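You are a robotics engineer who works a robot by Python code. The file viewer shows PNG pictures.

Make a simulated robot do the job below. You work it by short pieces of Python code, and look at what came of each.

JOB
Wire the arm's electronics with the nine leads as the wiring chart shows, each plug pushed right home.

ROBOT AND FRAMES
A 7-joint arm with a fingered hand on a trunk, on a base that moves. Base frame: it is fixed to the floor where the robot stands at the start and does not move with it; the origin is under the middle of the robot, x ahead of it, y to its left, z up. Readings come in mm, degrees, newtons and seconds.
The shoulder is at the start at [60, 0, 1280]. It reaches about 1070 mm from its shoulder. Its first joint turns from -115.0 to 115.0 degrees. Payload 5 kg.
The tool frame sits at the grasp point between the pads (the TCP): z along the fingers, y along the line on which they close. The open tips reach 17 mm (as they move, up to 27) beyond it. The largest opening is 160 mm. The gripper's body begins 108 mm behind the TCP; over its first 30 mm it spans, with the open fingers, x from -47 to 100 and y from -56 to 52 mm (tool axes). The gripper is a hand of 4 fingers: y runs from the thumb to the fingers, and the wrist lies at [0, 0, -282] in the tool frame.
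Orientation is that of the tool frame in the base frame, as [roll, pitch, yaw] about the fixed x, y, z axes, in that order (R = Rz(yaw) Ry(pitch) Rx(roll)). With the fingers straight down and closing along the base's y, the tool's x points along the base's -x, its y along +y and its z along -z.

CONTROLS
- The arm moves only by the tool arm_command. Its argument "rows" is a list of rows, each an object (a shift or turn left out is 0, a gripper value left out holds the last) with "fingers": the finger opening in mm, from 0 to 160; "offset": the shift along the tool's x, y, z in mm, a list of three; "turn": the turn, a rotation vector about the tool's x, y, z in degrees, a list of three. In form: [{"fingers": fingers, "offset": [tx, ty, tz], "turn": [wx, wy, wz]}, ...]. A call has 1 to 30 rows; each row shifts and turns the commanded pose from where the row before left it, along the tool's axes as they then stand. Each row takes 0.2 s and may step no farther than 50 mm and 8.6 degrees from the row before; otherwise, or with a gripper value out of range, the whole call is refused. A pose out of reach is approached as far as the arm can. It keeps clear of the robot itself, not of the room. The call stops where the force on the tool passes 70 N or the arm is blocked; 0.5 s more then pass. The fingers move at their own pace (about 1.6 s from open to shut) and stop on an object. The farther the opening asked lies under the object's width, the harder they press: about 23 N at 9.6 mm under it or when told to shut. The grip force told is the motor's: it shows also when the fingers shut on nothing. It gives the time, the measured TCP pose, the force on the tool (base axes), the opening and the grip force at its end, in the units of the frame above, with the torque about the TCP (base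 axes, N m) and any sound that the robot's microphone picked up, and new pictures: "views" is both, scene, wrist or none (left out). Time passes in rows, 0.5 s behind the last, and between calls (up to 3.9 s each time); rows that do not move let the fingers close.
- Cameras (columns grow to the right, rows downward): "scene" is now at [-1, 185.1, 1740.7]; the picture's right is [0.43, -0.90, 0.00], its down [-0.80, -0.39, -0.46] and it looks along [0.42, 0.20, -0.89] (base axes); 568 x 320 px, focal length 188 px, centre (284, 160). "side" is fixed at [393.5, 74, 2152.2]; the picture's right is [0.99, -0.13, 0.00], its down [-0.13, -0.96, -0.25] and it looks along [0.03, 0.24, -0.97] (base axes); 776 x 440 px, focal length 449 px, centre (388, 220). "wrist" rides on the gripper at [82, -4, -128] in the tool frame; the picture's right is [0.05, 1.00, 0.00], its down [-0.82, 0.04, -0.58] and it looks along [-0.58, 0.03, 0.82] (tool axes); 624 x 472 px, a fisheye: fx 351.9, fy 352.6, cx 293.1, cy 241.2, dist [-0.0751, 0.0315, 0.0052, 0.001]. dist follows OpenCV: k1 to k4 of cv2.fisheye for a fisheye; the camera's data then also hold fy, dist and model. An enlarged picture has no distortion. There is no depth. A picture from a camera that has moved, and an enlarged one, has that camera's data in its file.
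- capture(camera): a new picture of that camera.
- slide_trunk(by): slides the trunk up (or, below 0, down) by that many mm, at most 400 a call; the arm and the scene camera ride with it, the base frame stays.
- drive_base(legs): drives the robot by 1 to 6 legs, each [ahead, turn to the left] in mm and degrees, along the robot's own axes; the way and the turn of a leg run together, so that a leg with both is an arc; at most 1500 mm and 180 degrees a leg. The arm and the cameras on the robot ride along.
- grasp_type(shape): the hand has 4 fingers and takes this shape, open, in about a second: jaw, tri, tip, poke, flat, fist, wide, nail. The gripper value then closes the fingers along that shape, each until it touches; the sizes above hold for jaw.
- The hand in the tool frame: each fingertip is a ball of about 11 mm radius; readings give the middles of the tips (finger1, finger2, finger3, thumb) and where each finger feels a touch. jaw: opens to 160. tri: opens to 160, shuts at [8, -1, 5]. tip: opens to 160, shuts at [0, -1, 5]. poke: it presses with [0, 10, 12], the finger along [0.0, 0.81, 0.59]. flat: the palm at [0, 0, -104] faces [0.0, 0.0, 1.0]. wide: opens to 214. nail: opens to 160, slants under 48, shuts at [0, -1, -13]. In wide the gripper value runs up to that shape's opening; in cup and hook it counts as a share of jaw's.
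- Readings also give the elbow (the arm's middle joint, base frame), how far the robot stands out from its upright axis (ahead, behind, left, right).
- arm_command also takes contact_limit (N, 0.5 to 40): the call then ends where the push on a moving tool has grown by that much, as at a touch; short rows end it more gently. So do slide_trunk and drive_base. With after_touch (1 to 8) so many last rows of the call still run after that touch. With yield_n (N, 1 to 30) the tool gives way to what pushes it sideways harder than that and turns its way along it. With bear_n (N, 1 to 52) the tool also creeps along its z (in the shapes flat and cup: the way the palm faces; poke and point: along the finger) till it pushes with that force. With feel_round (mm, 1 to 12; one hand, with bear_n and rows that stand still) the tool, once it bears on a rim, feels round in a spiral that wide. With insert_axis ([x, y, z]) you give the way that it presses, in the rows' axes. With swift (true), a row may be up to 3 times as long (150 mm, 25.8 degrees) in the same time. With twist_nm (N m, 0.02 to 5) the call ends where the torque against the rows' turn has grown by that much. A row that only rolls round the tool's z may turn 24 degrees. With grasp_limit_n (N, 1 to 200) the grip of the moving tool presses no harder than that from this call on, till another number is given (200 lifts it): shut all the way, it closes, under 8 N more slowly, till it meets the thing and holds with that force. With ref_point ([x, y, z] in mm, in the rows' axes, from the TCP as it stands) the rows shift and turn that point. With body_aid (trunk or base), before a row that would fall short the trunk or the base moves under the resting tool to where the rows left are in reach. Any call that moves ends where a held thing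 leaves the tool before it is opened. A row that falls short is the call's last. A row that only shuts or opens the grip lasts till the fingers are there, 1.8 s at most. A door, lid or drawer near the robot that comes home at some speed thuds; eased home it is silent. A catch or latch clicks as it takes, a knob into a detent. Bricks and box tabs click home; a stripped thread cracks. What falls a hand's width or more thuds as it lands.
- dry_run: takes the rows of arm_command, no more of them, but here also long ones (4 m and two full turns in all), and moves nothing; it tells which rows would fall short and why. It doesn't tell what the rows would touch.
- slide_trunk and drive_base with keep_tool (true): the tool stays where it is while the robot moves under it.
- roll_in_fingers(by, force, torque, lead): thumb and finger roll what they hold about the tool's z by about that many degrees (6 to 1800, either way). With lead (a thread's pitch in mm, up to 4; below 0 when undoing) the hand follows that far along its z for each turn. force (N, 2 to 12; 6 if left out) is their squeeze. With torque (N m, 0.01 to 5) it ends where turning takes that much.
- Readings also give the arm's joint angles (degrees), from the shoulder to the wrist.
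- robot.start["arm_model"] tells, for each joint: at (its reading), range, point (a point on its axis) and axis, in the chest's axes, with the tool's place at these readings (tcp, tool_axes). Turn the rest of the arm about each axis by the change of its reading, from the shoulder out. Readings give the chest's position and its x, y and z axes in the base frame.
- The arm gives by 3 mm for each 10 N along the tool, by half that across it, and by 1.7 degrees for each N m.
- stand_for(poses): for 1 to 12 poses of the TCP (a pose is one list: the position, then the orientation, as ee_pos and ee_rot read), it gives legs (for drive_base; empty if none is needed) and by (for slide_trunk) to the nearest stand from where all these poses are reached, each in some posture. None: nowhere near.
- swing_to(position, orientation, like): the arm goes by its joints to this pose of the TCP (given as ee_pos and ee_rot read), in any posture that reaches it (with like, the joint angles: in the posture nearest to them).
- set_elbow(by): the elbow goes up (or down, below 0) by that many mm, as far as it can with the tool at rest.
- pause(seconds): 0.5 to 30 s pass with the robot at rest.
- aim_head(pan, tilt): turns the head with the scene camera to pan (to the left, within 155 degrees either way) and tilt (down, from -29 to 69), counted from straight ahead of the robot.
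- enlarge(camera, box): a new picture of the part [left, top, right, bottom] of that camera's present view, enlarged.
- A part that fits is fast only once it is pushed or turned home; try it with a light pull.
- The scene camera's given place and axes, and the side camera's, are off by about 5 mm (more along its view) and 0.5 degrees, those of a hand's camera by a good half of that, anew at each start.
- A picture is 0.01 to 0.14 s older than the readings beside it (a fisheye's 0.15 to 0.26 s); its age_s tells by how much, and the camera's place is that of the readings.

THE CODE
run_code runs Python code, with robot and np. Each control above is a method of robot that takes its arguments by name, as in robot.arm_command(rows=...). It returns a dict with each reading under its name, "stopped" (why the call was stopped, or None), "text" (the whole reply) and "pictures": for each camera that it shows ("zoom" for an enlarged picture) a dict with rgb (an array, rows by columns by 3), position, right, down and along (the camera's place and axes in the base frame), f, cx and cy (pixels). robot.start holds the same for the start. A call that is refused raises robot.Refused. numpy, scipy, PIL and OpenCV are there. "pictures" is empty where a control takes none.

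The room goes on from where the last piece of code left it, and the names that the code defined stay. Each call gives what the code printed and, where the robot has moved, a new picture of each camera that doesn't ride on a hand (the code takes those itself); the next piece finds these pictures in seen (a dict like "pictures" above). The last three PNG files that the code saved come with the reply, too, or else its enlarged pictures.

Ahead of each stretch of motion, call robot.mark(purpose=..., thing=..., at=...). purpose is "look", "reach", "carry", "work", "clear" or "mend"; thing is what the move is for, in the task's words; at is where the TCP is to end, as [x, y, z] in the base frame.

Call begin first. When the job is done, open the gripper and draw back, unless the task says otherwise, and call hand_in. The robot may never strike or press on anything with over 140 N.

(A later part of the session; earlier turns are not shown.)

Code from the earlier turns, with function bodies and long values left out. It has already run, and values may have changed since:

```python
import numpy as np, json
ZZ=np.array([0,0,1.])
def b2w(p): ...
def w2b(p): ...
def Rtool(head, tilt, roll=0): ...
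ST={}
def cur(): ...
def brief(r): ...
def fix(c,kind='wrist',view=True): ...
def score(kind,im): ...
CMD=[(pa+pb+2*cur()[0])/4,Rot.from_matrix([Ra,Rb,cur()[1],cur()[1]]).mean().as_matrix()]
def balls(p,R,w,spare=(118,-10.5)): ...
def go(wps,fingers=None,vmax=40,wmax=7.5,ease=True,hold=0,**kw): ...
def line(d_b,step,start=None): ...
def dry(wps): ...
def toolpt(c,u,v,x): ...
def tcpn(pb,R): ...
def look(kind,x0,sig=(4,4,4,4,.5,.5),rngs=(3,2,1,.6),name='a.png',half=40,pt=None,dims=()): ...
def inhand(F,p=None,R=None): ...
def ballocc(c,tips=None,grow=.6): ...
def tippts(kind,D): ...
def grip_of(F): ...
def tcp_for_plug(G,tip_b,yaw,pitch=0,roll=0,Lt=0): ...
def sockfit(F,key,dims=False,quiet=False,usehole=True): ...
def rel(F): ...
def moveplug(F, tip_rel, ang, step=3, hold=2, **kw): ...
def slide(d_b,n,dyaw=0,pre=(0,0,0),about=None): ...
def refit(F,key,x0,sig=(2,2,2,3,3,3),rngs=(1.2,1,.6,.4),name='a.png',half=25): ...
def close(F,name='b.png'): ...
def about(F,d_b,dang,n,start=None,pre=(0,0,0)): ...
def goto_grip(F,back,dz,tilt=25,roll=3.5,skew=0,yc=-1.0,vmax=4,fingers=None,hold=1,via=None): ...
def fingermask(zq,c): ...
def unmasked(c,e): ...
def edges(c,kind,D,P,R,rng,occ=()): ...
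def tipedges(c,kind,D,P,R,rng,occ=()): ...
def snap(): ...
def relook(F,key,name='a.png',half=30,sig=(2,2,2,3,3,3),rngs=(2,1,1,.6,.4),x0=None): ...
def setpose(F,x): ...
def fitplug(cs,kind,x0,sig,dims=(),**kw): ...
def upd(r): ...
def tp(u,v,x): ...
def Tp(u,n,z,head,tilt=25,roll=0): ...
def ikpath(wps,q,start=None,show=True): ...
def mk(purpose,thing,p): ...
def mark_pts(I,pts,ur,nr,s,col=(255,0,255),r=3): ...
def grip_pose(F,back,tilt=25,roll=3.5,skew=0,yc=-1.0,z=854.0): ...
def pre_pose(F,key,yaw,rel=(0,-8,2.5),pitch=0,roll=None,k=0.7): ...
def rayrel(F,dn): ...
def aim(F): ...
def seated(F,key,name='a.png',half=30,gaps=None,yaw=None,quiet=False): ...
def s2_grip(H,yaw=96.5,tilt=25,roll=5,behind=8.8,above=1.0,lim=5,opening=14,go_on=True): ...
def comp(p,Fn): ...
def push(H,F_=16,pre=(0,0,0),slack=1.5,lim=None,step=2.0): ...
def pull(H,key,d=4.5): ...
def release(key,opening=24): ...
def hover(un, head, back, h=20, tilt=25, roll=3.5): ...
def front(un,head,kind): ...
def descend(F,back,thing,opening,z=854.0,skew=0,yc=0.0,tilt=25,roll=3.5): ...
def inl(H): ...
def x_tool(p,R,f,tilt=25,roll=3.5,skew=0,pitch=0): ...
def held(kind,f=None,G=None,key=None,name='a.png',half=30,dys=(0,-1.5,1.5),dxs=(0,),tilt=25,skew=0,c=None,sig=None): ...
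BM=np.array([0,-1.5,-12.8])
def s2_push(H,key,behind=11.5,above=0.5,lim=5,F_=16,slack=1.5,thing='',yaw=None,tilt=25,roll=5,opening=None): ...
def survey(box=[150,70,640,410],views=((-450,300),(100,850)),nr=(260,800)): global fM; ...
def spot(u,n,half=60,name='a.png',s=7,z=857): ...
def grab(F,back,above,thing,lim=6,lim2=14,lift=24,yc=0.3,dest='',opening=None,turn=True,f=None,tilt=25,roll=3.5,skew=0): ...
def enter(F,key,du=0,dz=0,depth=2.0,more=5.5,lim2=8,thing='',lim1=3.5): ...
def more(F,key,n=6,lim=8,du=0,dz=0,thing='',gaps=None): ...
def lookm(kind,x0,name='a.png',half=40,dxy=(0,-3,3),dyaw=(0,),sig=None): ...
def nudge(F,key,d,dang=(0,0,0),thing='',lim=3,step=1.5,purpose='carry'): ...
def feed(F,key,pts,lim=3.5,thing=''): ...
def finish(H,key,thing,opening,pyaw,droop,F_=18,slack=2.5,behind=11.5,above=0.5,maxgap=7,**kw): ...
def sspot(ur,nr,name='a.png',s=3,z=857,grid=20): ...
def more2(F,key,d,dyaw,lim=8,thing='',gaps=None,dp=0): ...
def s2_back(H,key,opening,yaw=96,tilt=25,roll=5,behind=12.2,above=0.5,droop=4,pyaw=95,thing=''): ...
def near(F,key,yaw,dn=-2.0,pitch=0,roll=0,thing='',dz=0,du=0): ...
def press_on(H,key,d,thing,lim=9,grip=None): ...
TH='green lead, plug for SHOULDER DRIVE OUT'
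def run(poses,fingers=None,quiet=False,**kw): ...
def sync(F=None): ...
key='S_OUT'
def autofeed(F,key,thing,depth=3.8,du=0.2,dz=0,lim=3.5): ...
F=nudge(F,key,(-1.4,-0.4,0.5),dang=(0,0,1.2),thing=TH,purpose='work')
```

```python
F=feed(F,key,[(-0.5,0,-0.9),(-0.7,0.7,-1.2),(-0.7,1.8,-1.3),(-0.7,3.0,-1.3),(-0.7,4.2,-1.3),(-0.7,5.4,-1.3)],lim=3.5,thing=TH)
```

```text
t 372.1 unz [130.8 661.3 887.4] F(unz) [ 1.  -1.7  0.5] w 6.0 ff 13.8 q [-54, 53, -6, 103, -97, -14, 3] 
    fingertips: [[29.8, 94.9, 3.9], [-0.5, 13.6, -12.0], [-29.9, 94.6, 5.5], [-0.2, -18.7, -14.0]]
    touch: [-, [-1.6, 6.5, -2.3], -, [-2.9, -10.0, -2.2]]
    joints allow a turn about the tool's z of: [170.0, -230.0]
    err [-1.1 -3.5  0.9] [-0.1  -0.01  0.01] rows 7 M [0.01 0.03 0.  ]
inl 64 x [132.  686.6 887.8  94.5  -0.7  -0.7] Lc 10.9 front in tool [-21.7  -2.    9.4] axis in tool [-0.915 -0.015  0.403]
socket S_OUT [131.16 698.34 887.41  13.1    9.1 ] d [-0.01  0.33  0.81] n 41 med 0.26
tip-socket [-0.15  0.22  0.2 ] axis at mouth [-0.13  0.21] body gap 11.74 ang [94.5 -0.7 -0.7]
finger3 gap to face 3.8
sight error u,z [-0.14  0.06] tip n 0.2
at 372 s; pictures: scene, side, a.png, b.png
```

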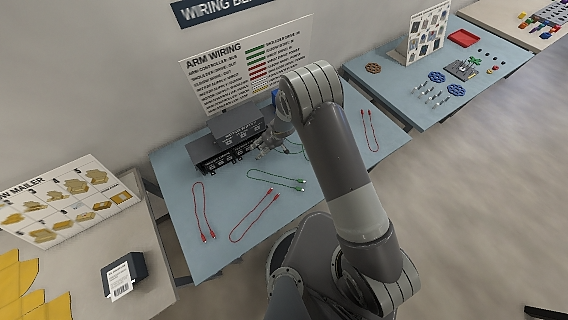

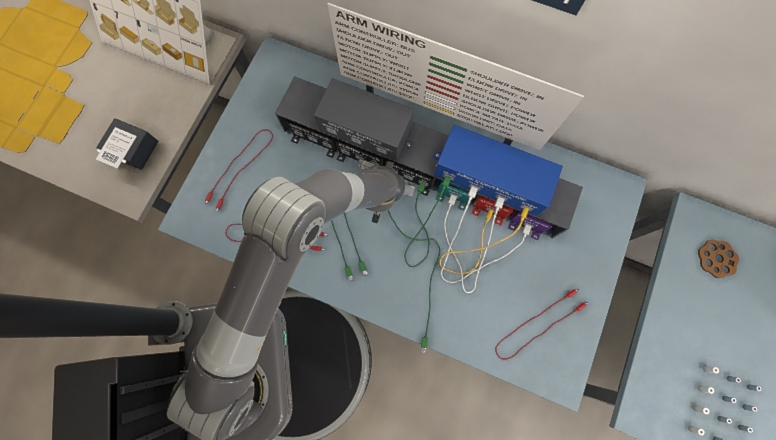

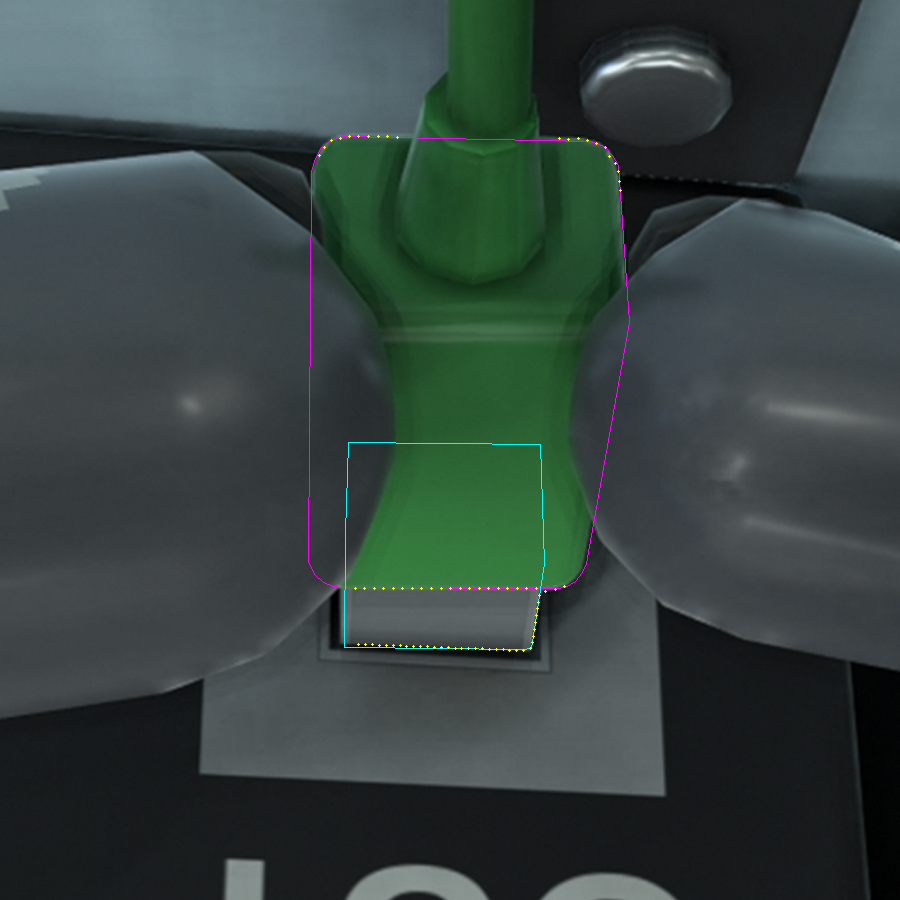

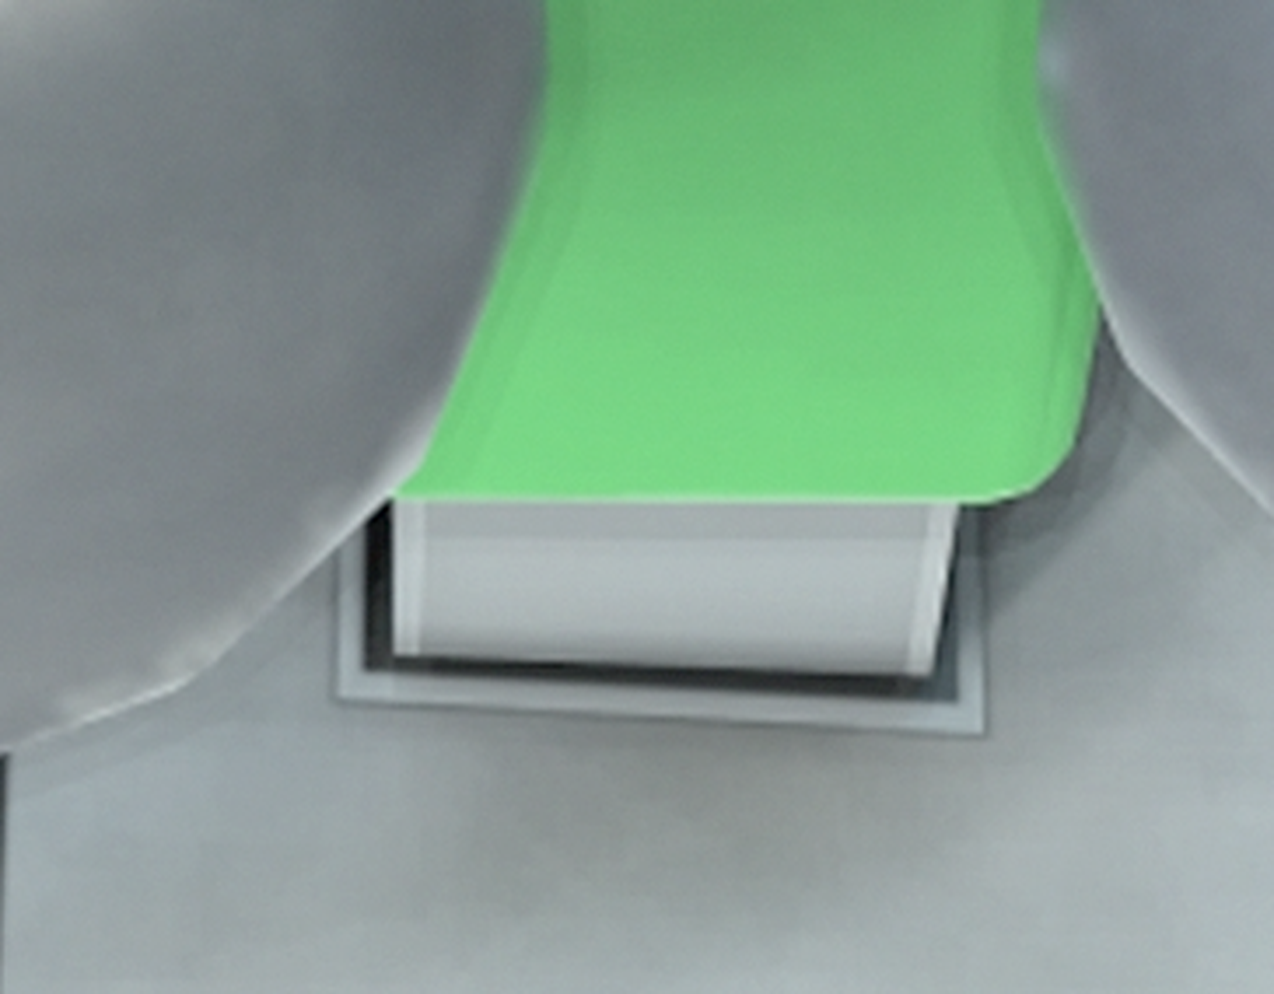

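```python
H=more2(F,key,(0.6,7.5,0.0),2.0,lim=6.5,thing=TH,gaps=(3,5,7,9))
```

```text
t 374.1 unz [132.  667.7 887. ] F(unz) [-0.   1.   0.8] w 6.0 ff 14.3 q [-55, 53, -8, 101, -100, -17, 7] STOP:stopped in row 7: the force on the tool changed by as much as was asked; the commanded pose now lies on the row's line, as far along as the tool got
    fingertips: [[29.8, 94.9, 3.9], [-0.5, 13.6, -12.0], [-29.9, 94.6, 5.5], [-0.2, -18.7, -14.0]]
    touch: [-, [-1.1, 6.6, -2.6], -, [-1.3, -9.6, -2.0]]
    joints allow a turn about the tool's z of: [170.0, -220.0]
    stopped in row 7: the force on the tool changed by as much as was asked; the commanded pose now lies on the row's line, as far along as the tool got
    err [-1.8 -4.7  0.5] [-0.51  0.03 -0.45] rows 7 M [ 0.01  0.02 -0.01]
inliers 34 front in tool [-22.5  -1.5  11.5] rear in tool [ 3.6 -1.5  1.2]
tip-socket [-0.7   6.1   0.21] axis at mouth [0.01 0.08] body gap 5.82 ang [96.6  1.3  0.1]
finger3 gap to face 1.7
at 374 s; pictures: scene, side, a.png, b.png
```

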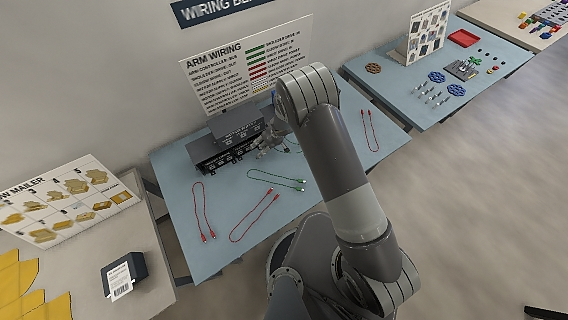

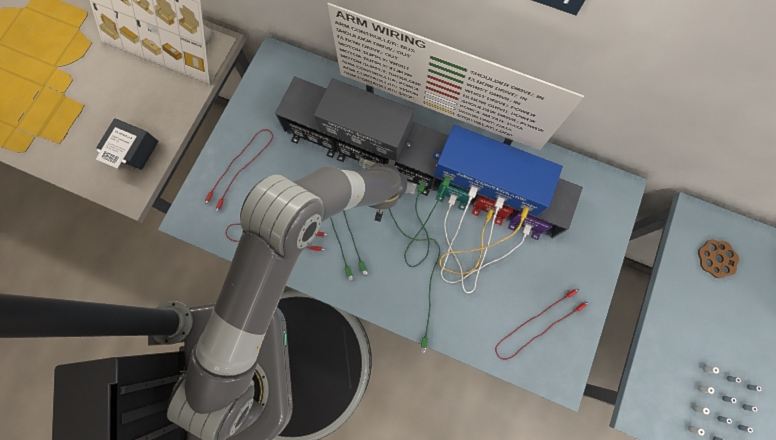

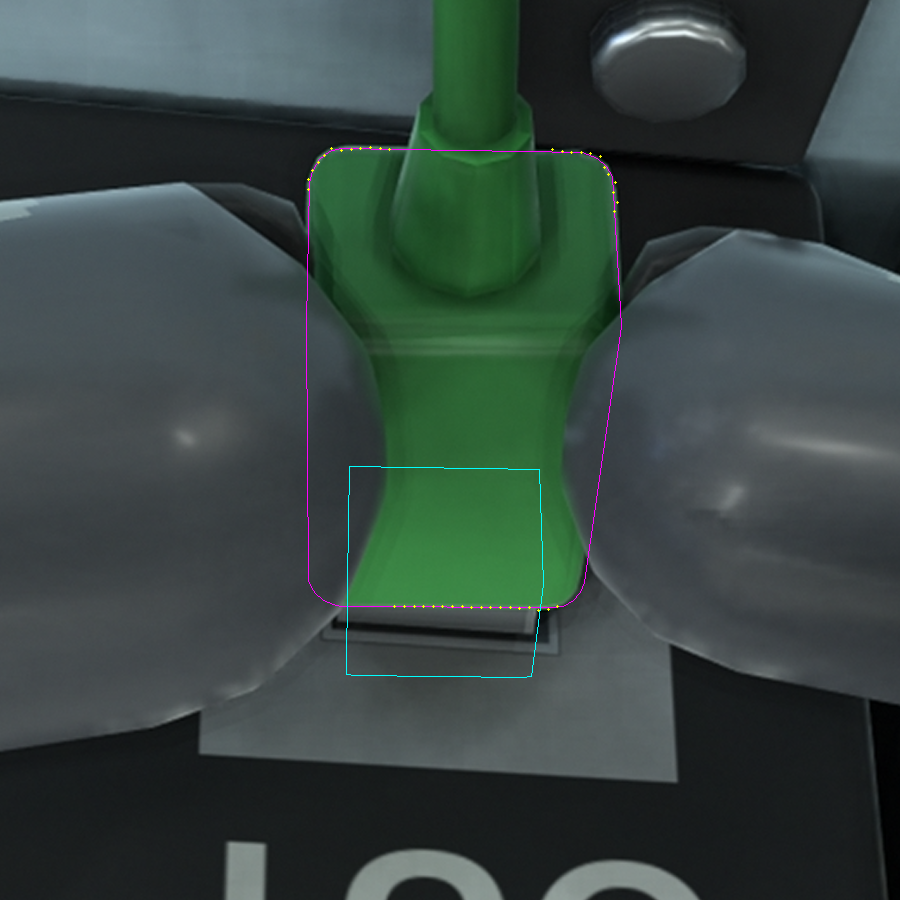

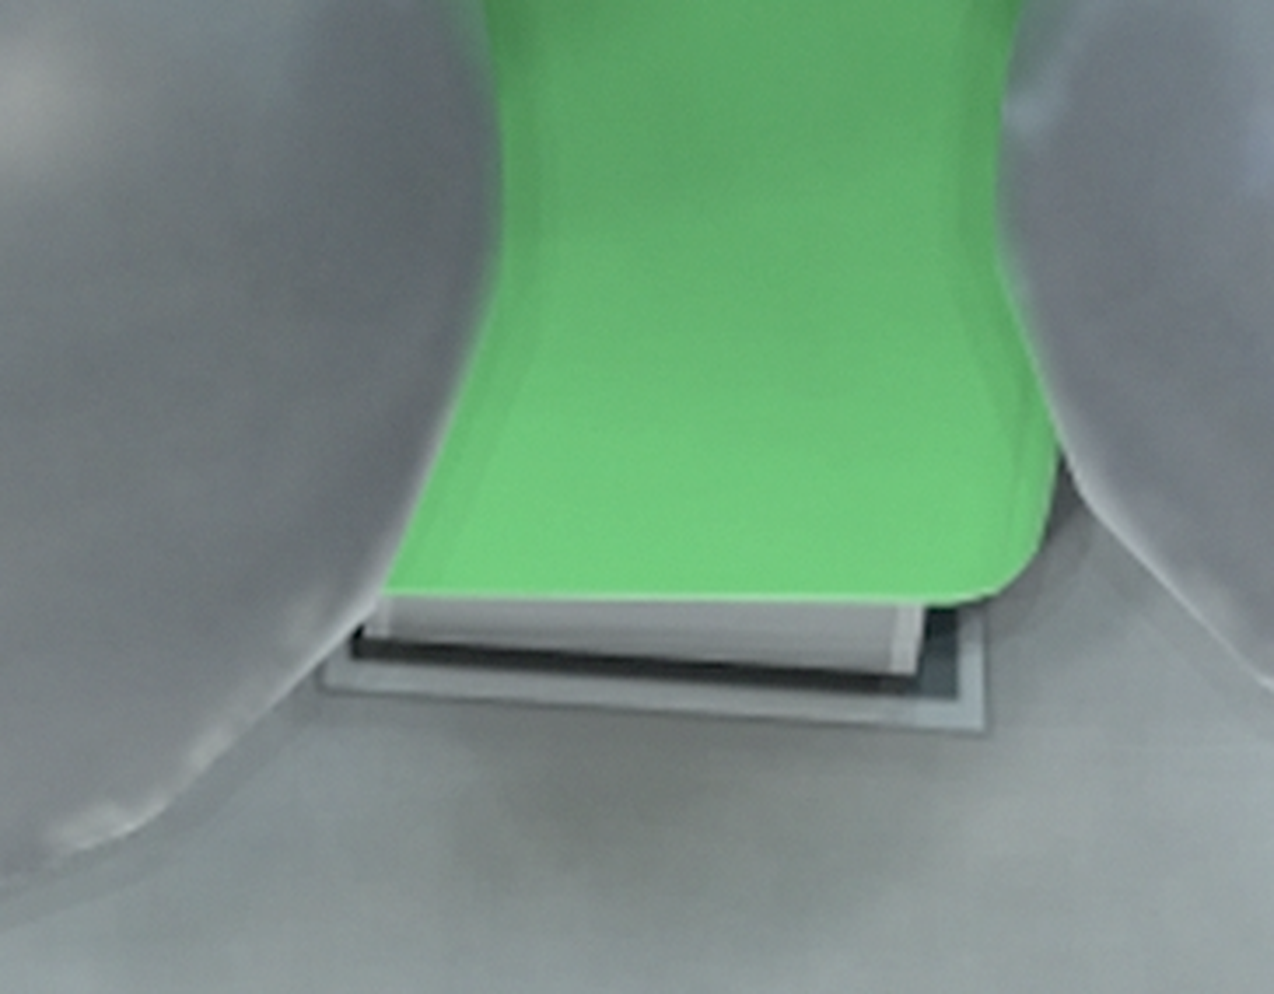

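```python
H=s2_back(H,key,21,yaw=92,roll=-2,pyaw=96.6,droop=0.5,behind=13,above=3,thing=TH)
```

```text
back by [  1.9 -10.2 -10.9]
t 376.7 unz [135.  656.1 877.2] F(unz) [ 0.4 -0.6 -0.9] w 20.9 ff 0.1 q [-56, 53, -7, 106, -58, -10, -34] 
    mean force: [0.0, 0.08, 0.37]
    fingertips: [[30.3, 124.9, -15.1], [-0.3, 20.4, -10.9], [-29.6, 121.7, -12.1], [0.0, -23.8, -14.4]]
    joints allow a turn about the tool's z of: [360.0, -210.0]
    err [ 1.1 -1.5  1.1] [ 0.02  0.01 -0.21] rows 7 M [-0.01 -0.03  0.  ]
inliers 130 front in tool [-35.9   2.9   6.1] rear in tool [-10.4   0.8  -5.3]
tip-socket [-0.45  5.87  0.12] axis at mouth [0.2  0.04] body gap 6.05 ang [96.3  0.8 -0.3]
finger3 gap to face 12.5
at 377 s; pictures: scene, side, a.png, b.png
```

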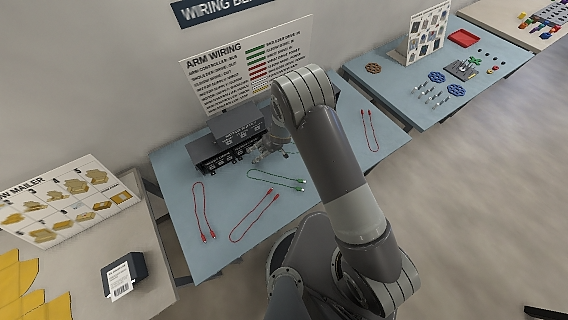

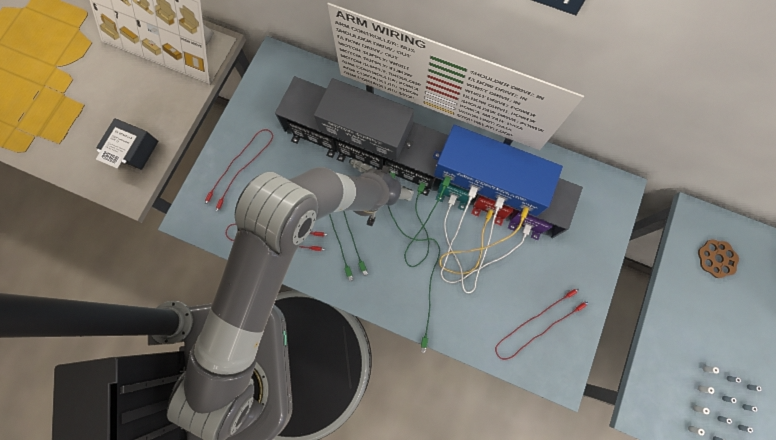

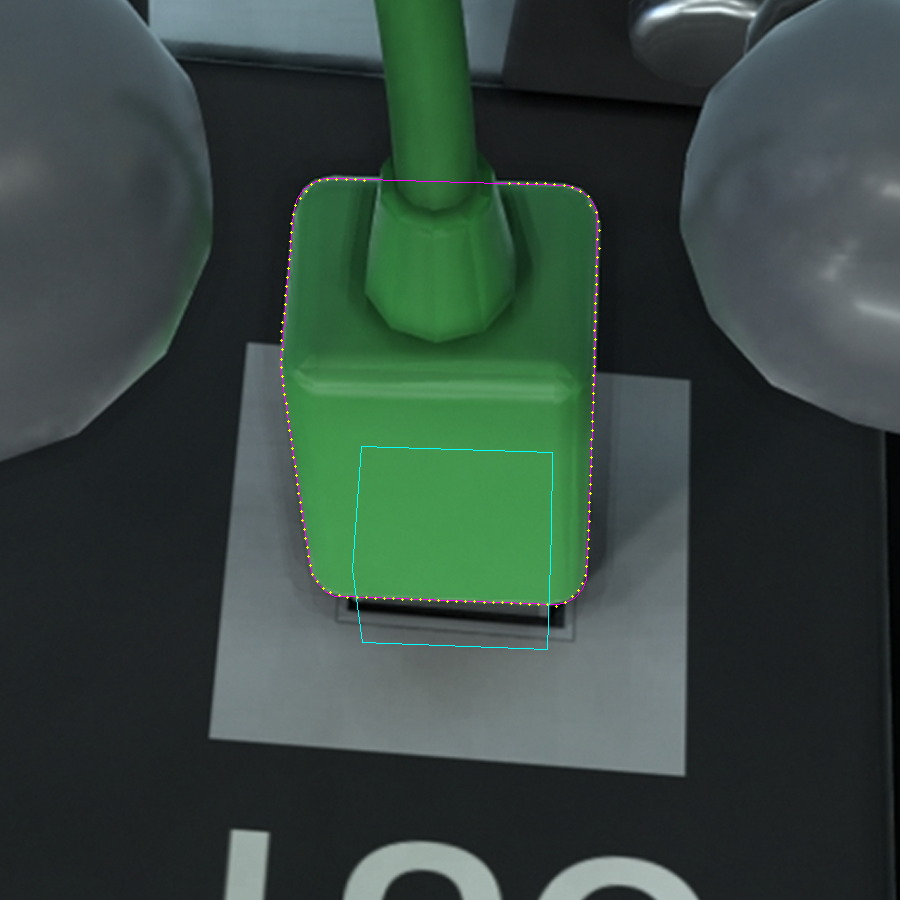

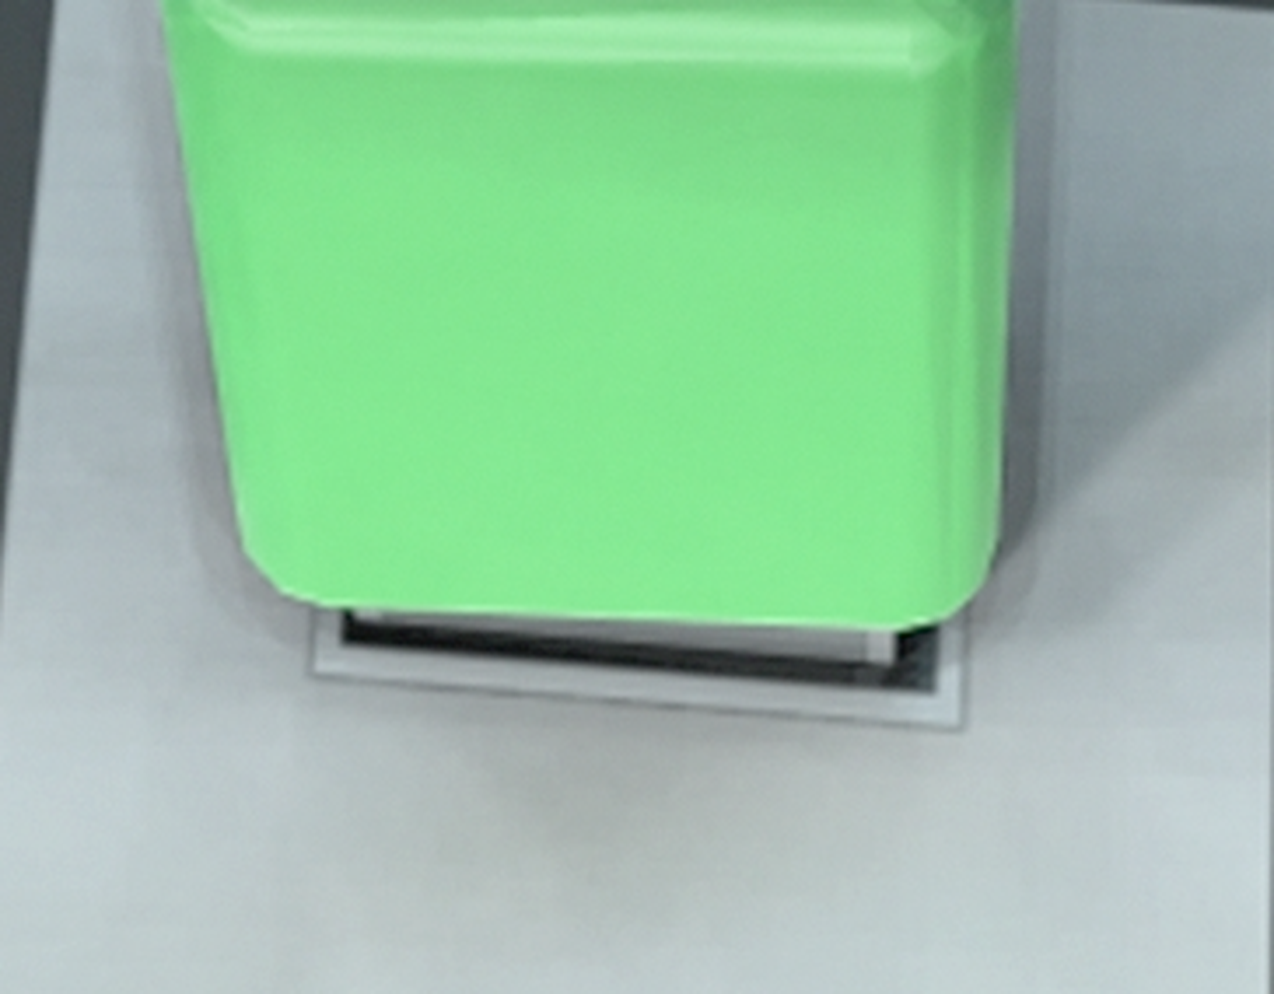

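```python
def s2_push2(H,key,behind=12.5,above=3,fc=4.5,F_=18,slack=3.0,thing='',du=0):
    p,R=H['tcp']; b=H['P']-H['R'][:,0]*(H['D']['L']+behind); gap=H['S'][1]-w2b(H['P'])[1]
    sh=b+ZZ*above-R@BM-p; a=w2b(b)-H['S']; d=np.array([-a[0]+0.008*(-a[1])+du,0,-a[2]+.4]); print('shift',w2b(sh).round(1),'straighten',d.round(1),'gap %.1f'%gap)
    mk('work',(thing or 'plug in '+key)+', pressed home',CMD[0]+sh+b2w(d+[0,gap+slack,0]))
    q=(CMD[0]+sh,CMD[1]); r=run([q,q],fingers=fc,quiet=True); print('closed',r['gripper_width'],r['finger_force'],r['fingertips'],r.get('touch'))
    c=comp(CMD[0],F_); ps=line(d+[0,slack*.7,0],2.2); ps+=line([0,slack*.3,0]+c*.45,2,start=ps[-1]); ps+=line([0,gap,0]+c*.55,2,start=ps[-1]); ps+=[ps[-1]]
    r=run(ps,contact_limit=F_+3)
    G=seated(H,key,yaw=90.5,gaps=(0.3,2.5,5)); close(G); G['snap']='snap' in r['text']; return G
H=s2_push2(H,key,thing=TH)
```

```text
shift [-1.3  0.1  0.3] straighten [-4.9  0.   1. ] gap 6.1
closed 6.8 0.1 [[30.3, 124.9, -15.1], [0.2, 13.2, -11.4], [-30.0, 120.1, -10.7], [-0.4, -16.6, -13.3]] None
t 379.8 unz [132.1 665.2 876.6] F(unz) [  1.7 -16.1   0.2] w 5.2 ff 0.0 q [-54, 54, -3, 104, -62, -5, -34] 
    fingertips: [[30.1, 122.7, -12.8], [0.2, 11.8, -11.6], [-29.5, 125.3, -15.3], [0.3, -13.5, -15.8]]
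    touch: [-, -, -, [-7.6, -7.9, -3.0]]
    joints allow a turn about the tool's z of: [360.0, -220.0]
    heard: snap
    err [ 5.  -6.4 -1.7] [-0.28 -0.01 -0.51] rows 11 M [ 0.06  0.05 -0.09]
inliers 49 front in tool [-33.1  -1.3   4.7] rear in tool [-7.7 -0.4 -7.1]
tip-socket [-0.13 11.25 -0.01] axis at mouth [-0.15  0.03] body gap 0.75 ang [89.9 -0.2 -0.2]
finger3 gap to face 5.0
at 380 s; pictures: scene, side, a.png, b.png
```

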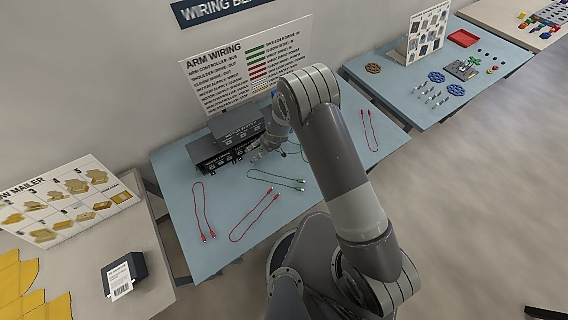

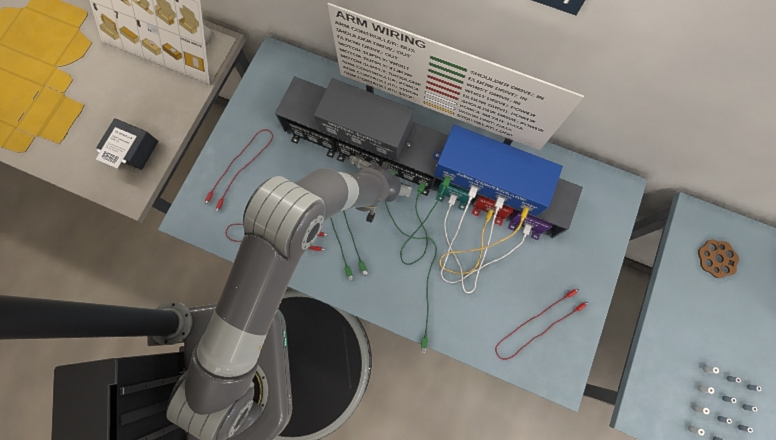

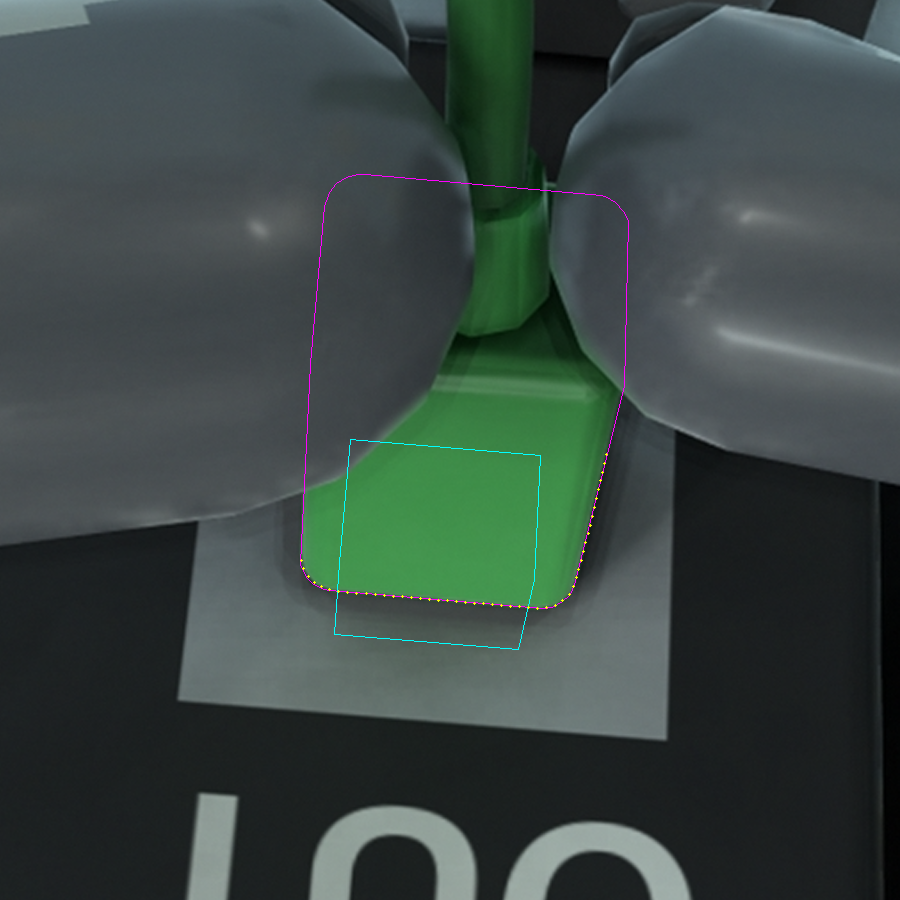

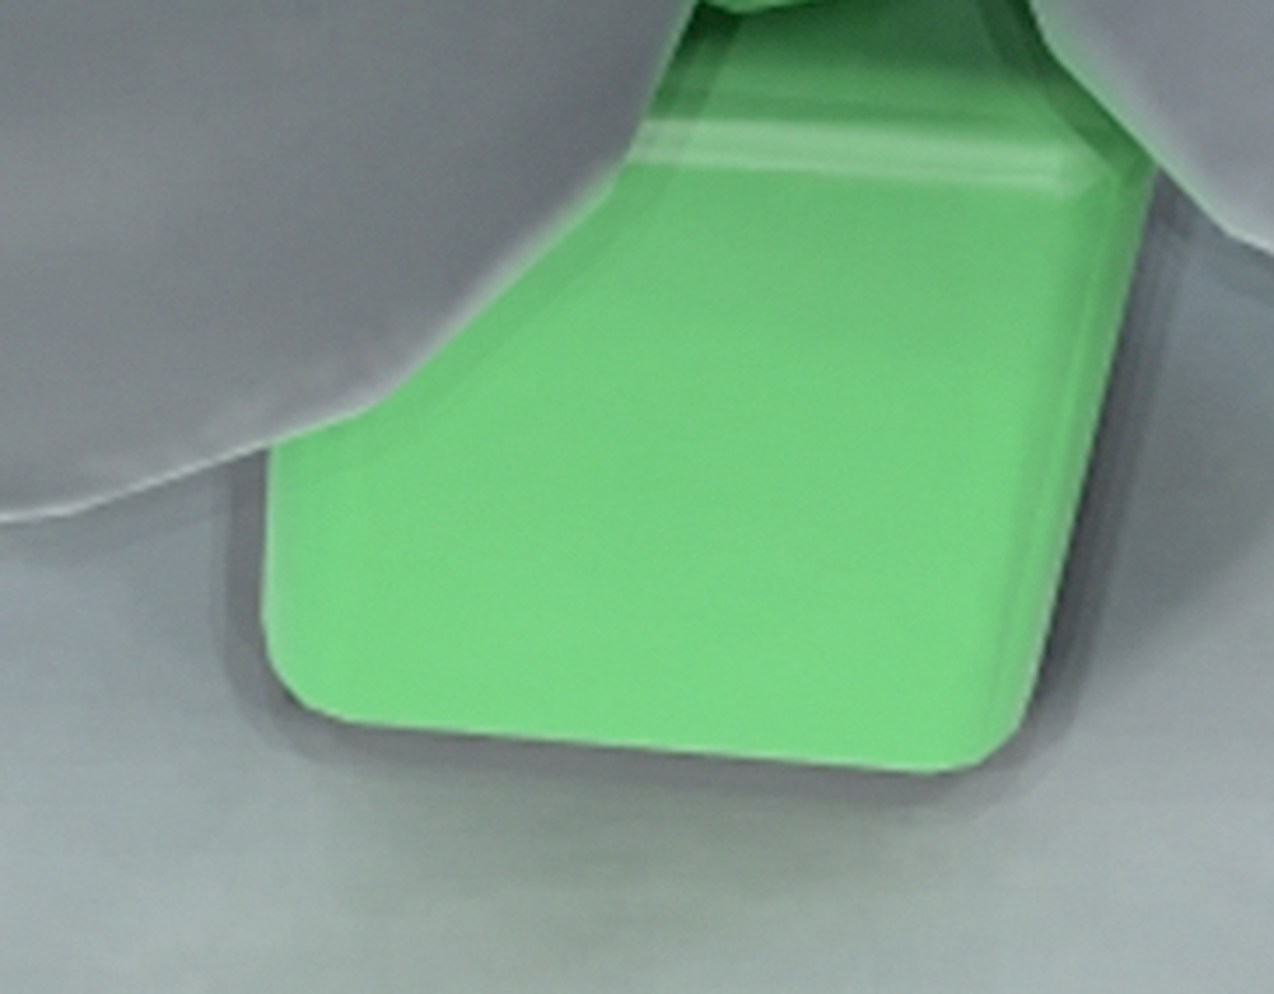

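```python
def pull2(H,key,d=5.0):
    p,R=cur(); mk('work','light pull on the plug in '+key,p+b2w([0,-3,0]))
    e=w2b(p-CMD[0]); q=(CMD[0]+b2w(e*[.6,1,.5]+[0,-1.5,0]),CMD[1])
    r=run([q,q],fingers=0,grasp_limit_n=5,quiet=True); print('pinch',r['gripper_width'],r['finger_force'],w2b(r['contact_force']).round(1))
    ps=line([0.2,-d+1,0],4); ps+=[ps[-1]]*2
    r=run(ps,fingers=0); return seated(H,key,yaw=90.5,gaps=(0.3,2.5))
H=pull2(H,key)
```

```text
pinch 0.5 5.3 [ 0.7 -3.3  1.5]
t 382.0 unz [130.5 659.8 877.6] F(unz) [-0.6  2.3  1.4] w 0.0 ff 5.6 q [-56, 53, -6, 105, -59, -8, -34] 
    mean force: [0.08, 2.13, 0.84]
    fingertips: [[29.3, 104.0, 0.4], [-0.2, 8.9, -12.2], [-30.2, 103.1, -0.1], [0.1, -13.1, -14.7]]
    touch: [[34.6, 105.4, 8.6], [-4.8, 1.6, -7.6], -, [-5.2, -3.7, -5.1]]
    joints allow a turn about the tool's z of: [360.0, -210.0]
    err [0.2 0.1 0.2] [-0.08 -0.09  0.05] rows 4 M [-0.09  0.01  0.02]
inliers 55 front in tool [-37.2  -1.3   6.4] rear in tool [-12.1  -0.5  -6. ]
tip-socket [-0.17 11.44 -0.21] axis at mouth [-0.09  0.02] body gap 0.56 ang [90.4 -1.1  0.1]
finger3 gap to face 2.4
at 382 s; pictures: scene, side, a.png
```

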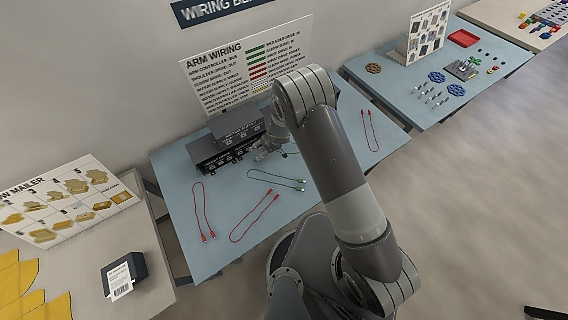

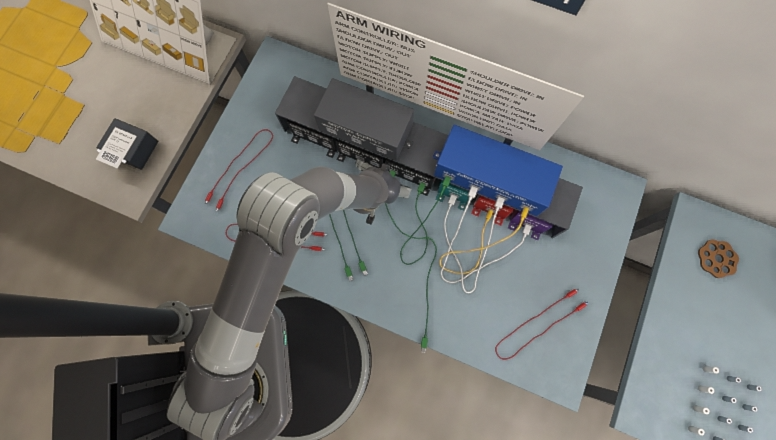

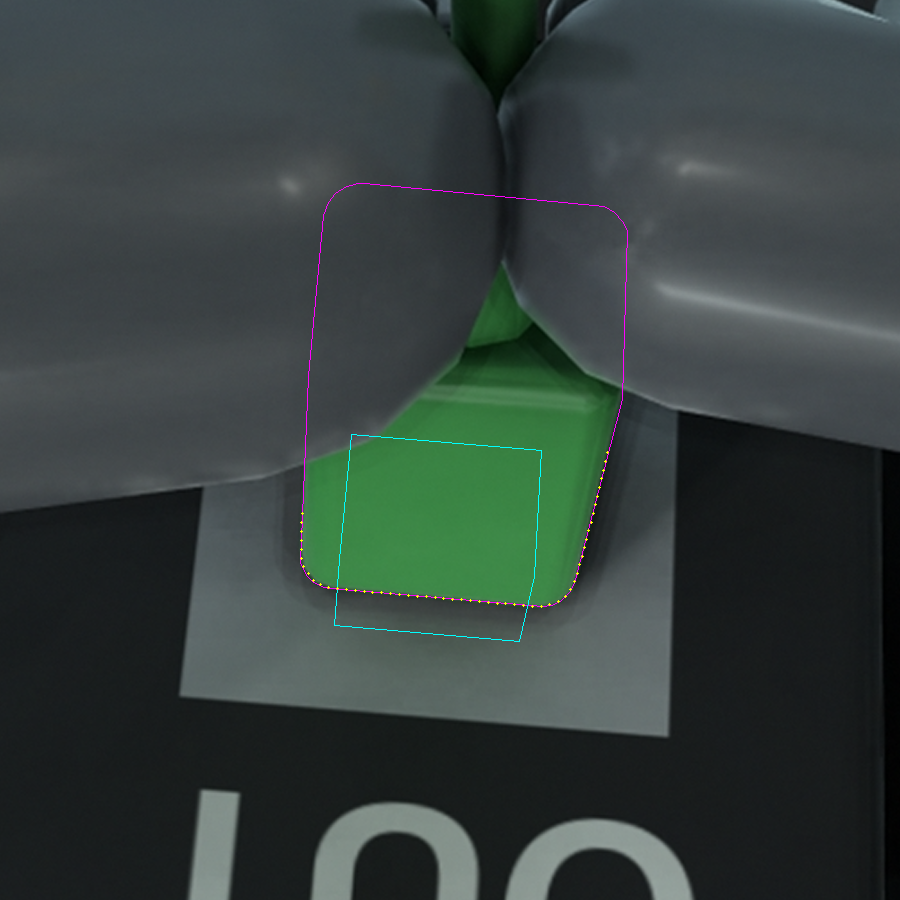

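```python
r=release('SHOULDER DRIVE OUT',22); brief(r)
H=seated(H,'S_OUT',gaps=(0.3,2.5),yaw=90)
survey(views=((50,850),),nr=(220,760))
zc=spot(753,555,50,'c.png')
```

```text
t 383.7 unz [130.5 647.5 895.3] F(unz) [0.5 0.1 0.3] w 20.9 ff 0.2 q [-56, 50, -6, 109, -59, -9, -34] 
    fingertips: [[30.5, 125.2, -14.0], [-0.1, 22.1, -11.5], [-29.9, 124.8, -15.0], [0.2, -23.5, -14.4]]
    joints allow a turn about the tool's z of: [360.0, -210.0]
inliers 128 front in tool [-40.6  -0.7  29.7] rear in tool [-15.3   0.3  17.9]
tip-socket [-0.14 11.12  0.29] axis at mouth [-0.12  0.29] body gap 0.88 ang [90.1 -0.   0.4]
finger3 gap to face 23.2
at 384 s; pictures: scene, side, a.png, b.png, c.png
```

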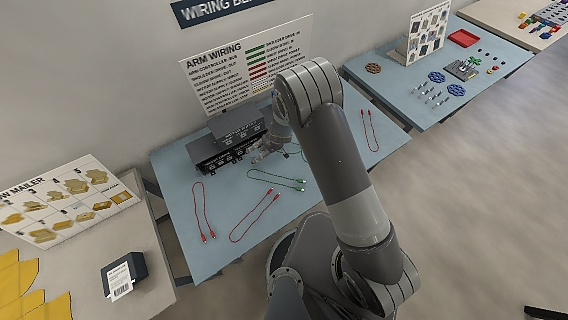

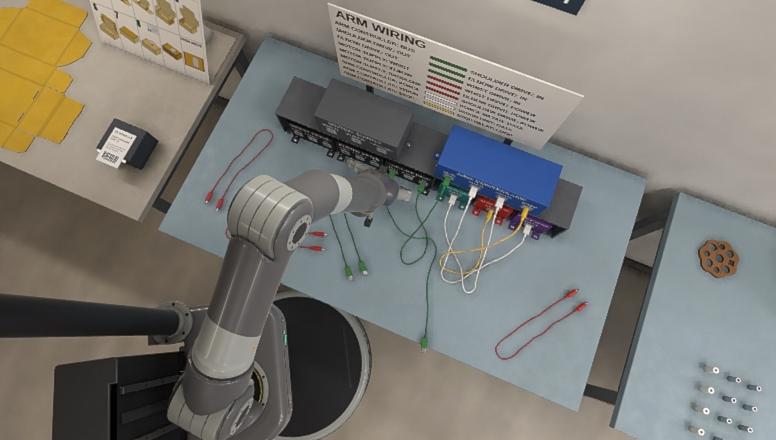

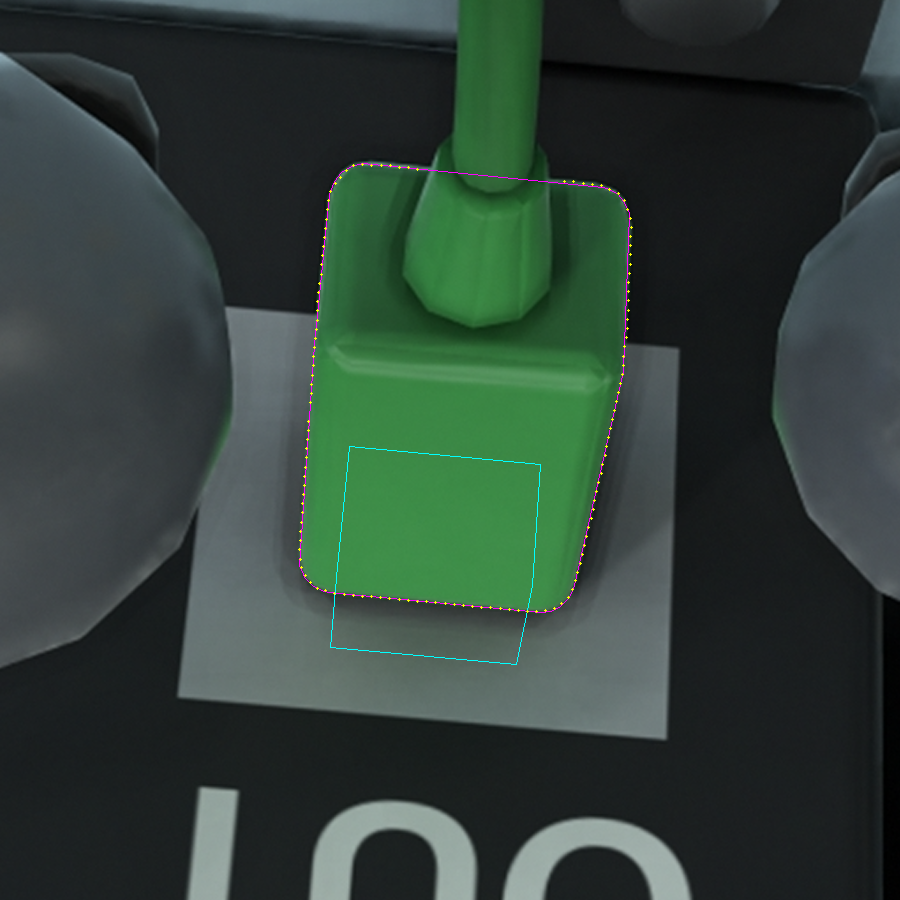

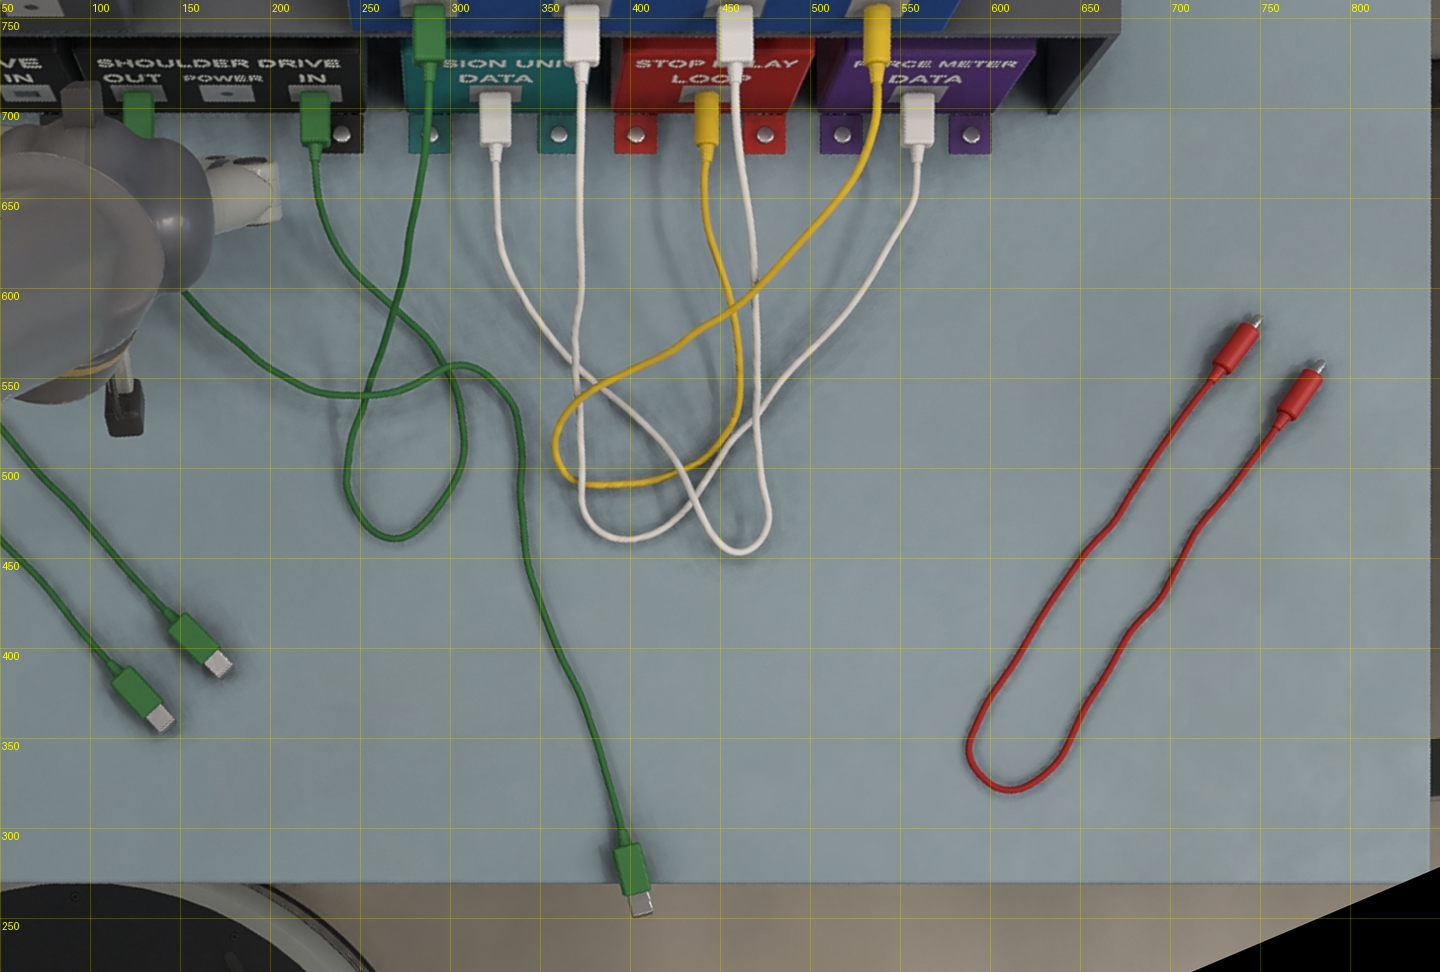

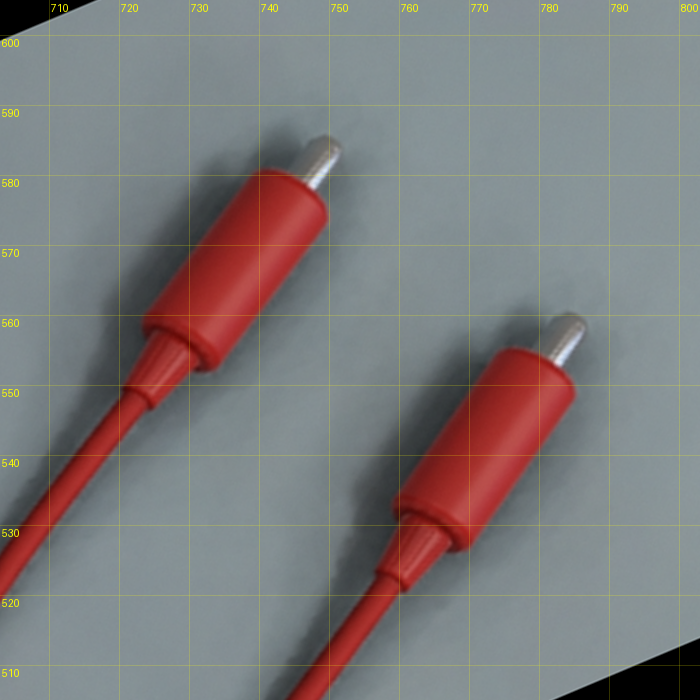

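```python
TH='red lead, plug for SHOULDER DRIVE POWER'
un,hd=(736.5,566.5),52
sync(H)
hv=hover(un,hd,25.5,roll=3); hv=(hv[0],Rtool(hd-4.5,25,3))
w=[Tp(150,560,965,90,25,1),Tp(380,440,1000,80,25,3),Tp(650,485,965,58,25,3),Tp(724,550,912,hd-4.5,25,3),hv]
dry(w); ikpath(w,np.array(ST['joint angles']))
```

```text
every row is in reach

end [-7.0, 81.0, -6.0, 42.0, -147.0, -41.0, 76.0] e 0.000 | q5 -147.0 -57.0 q6 -41.0 -9.0 q7 -39.0 76.0 maxstep 11.0
at 384 s; pictures: scene, side
```

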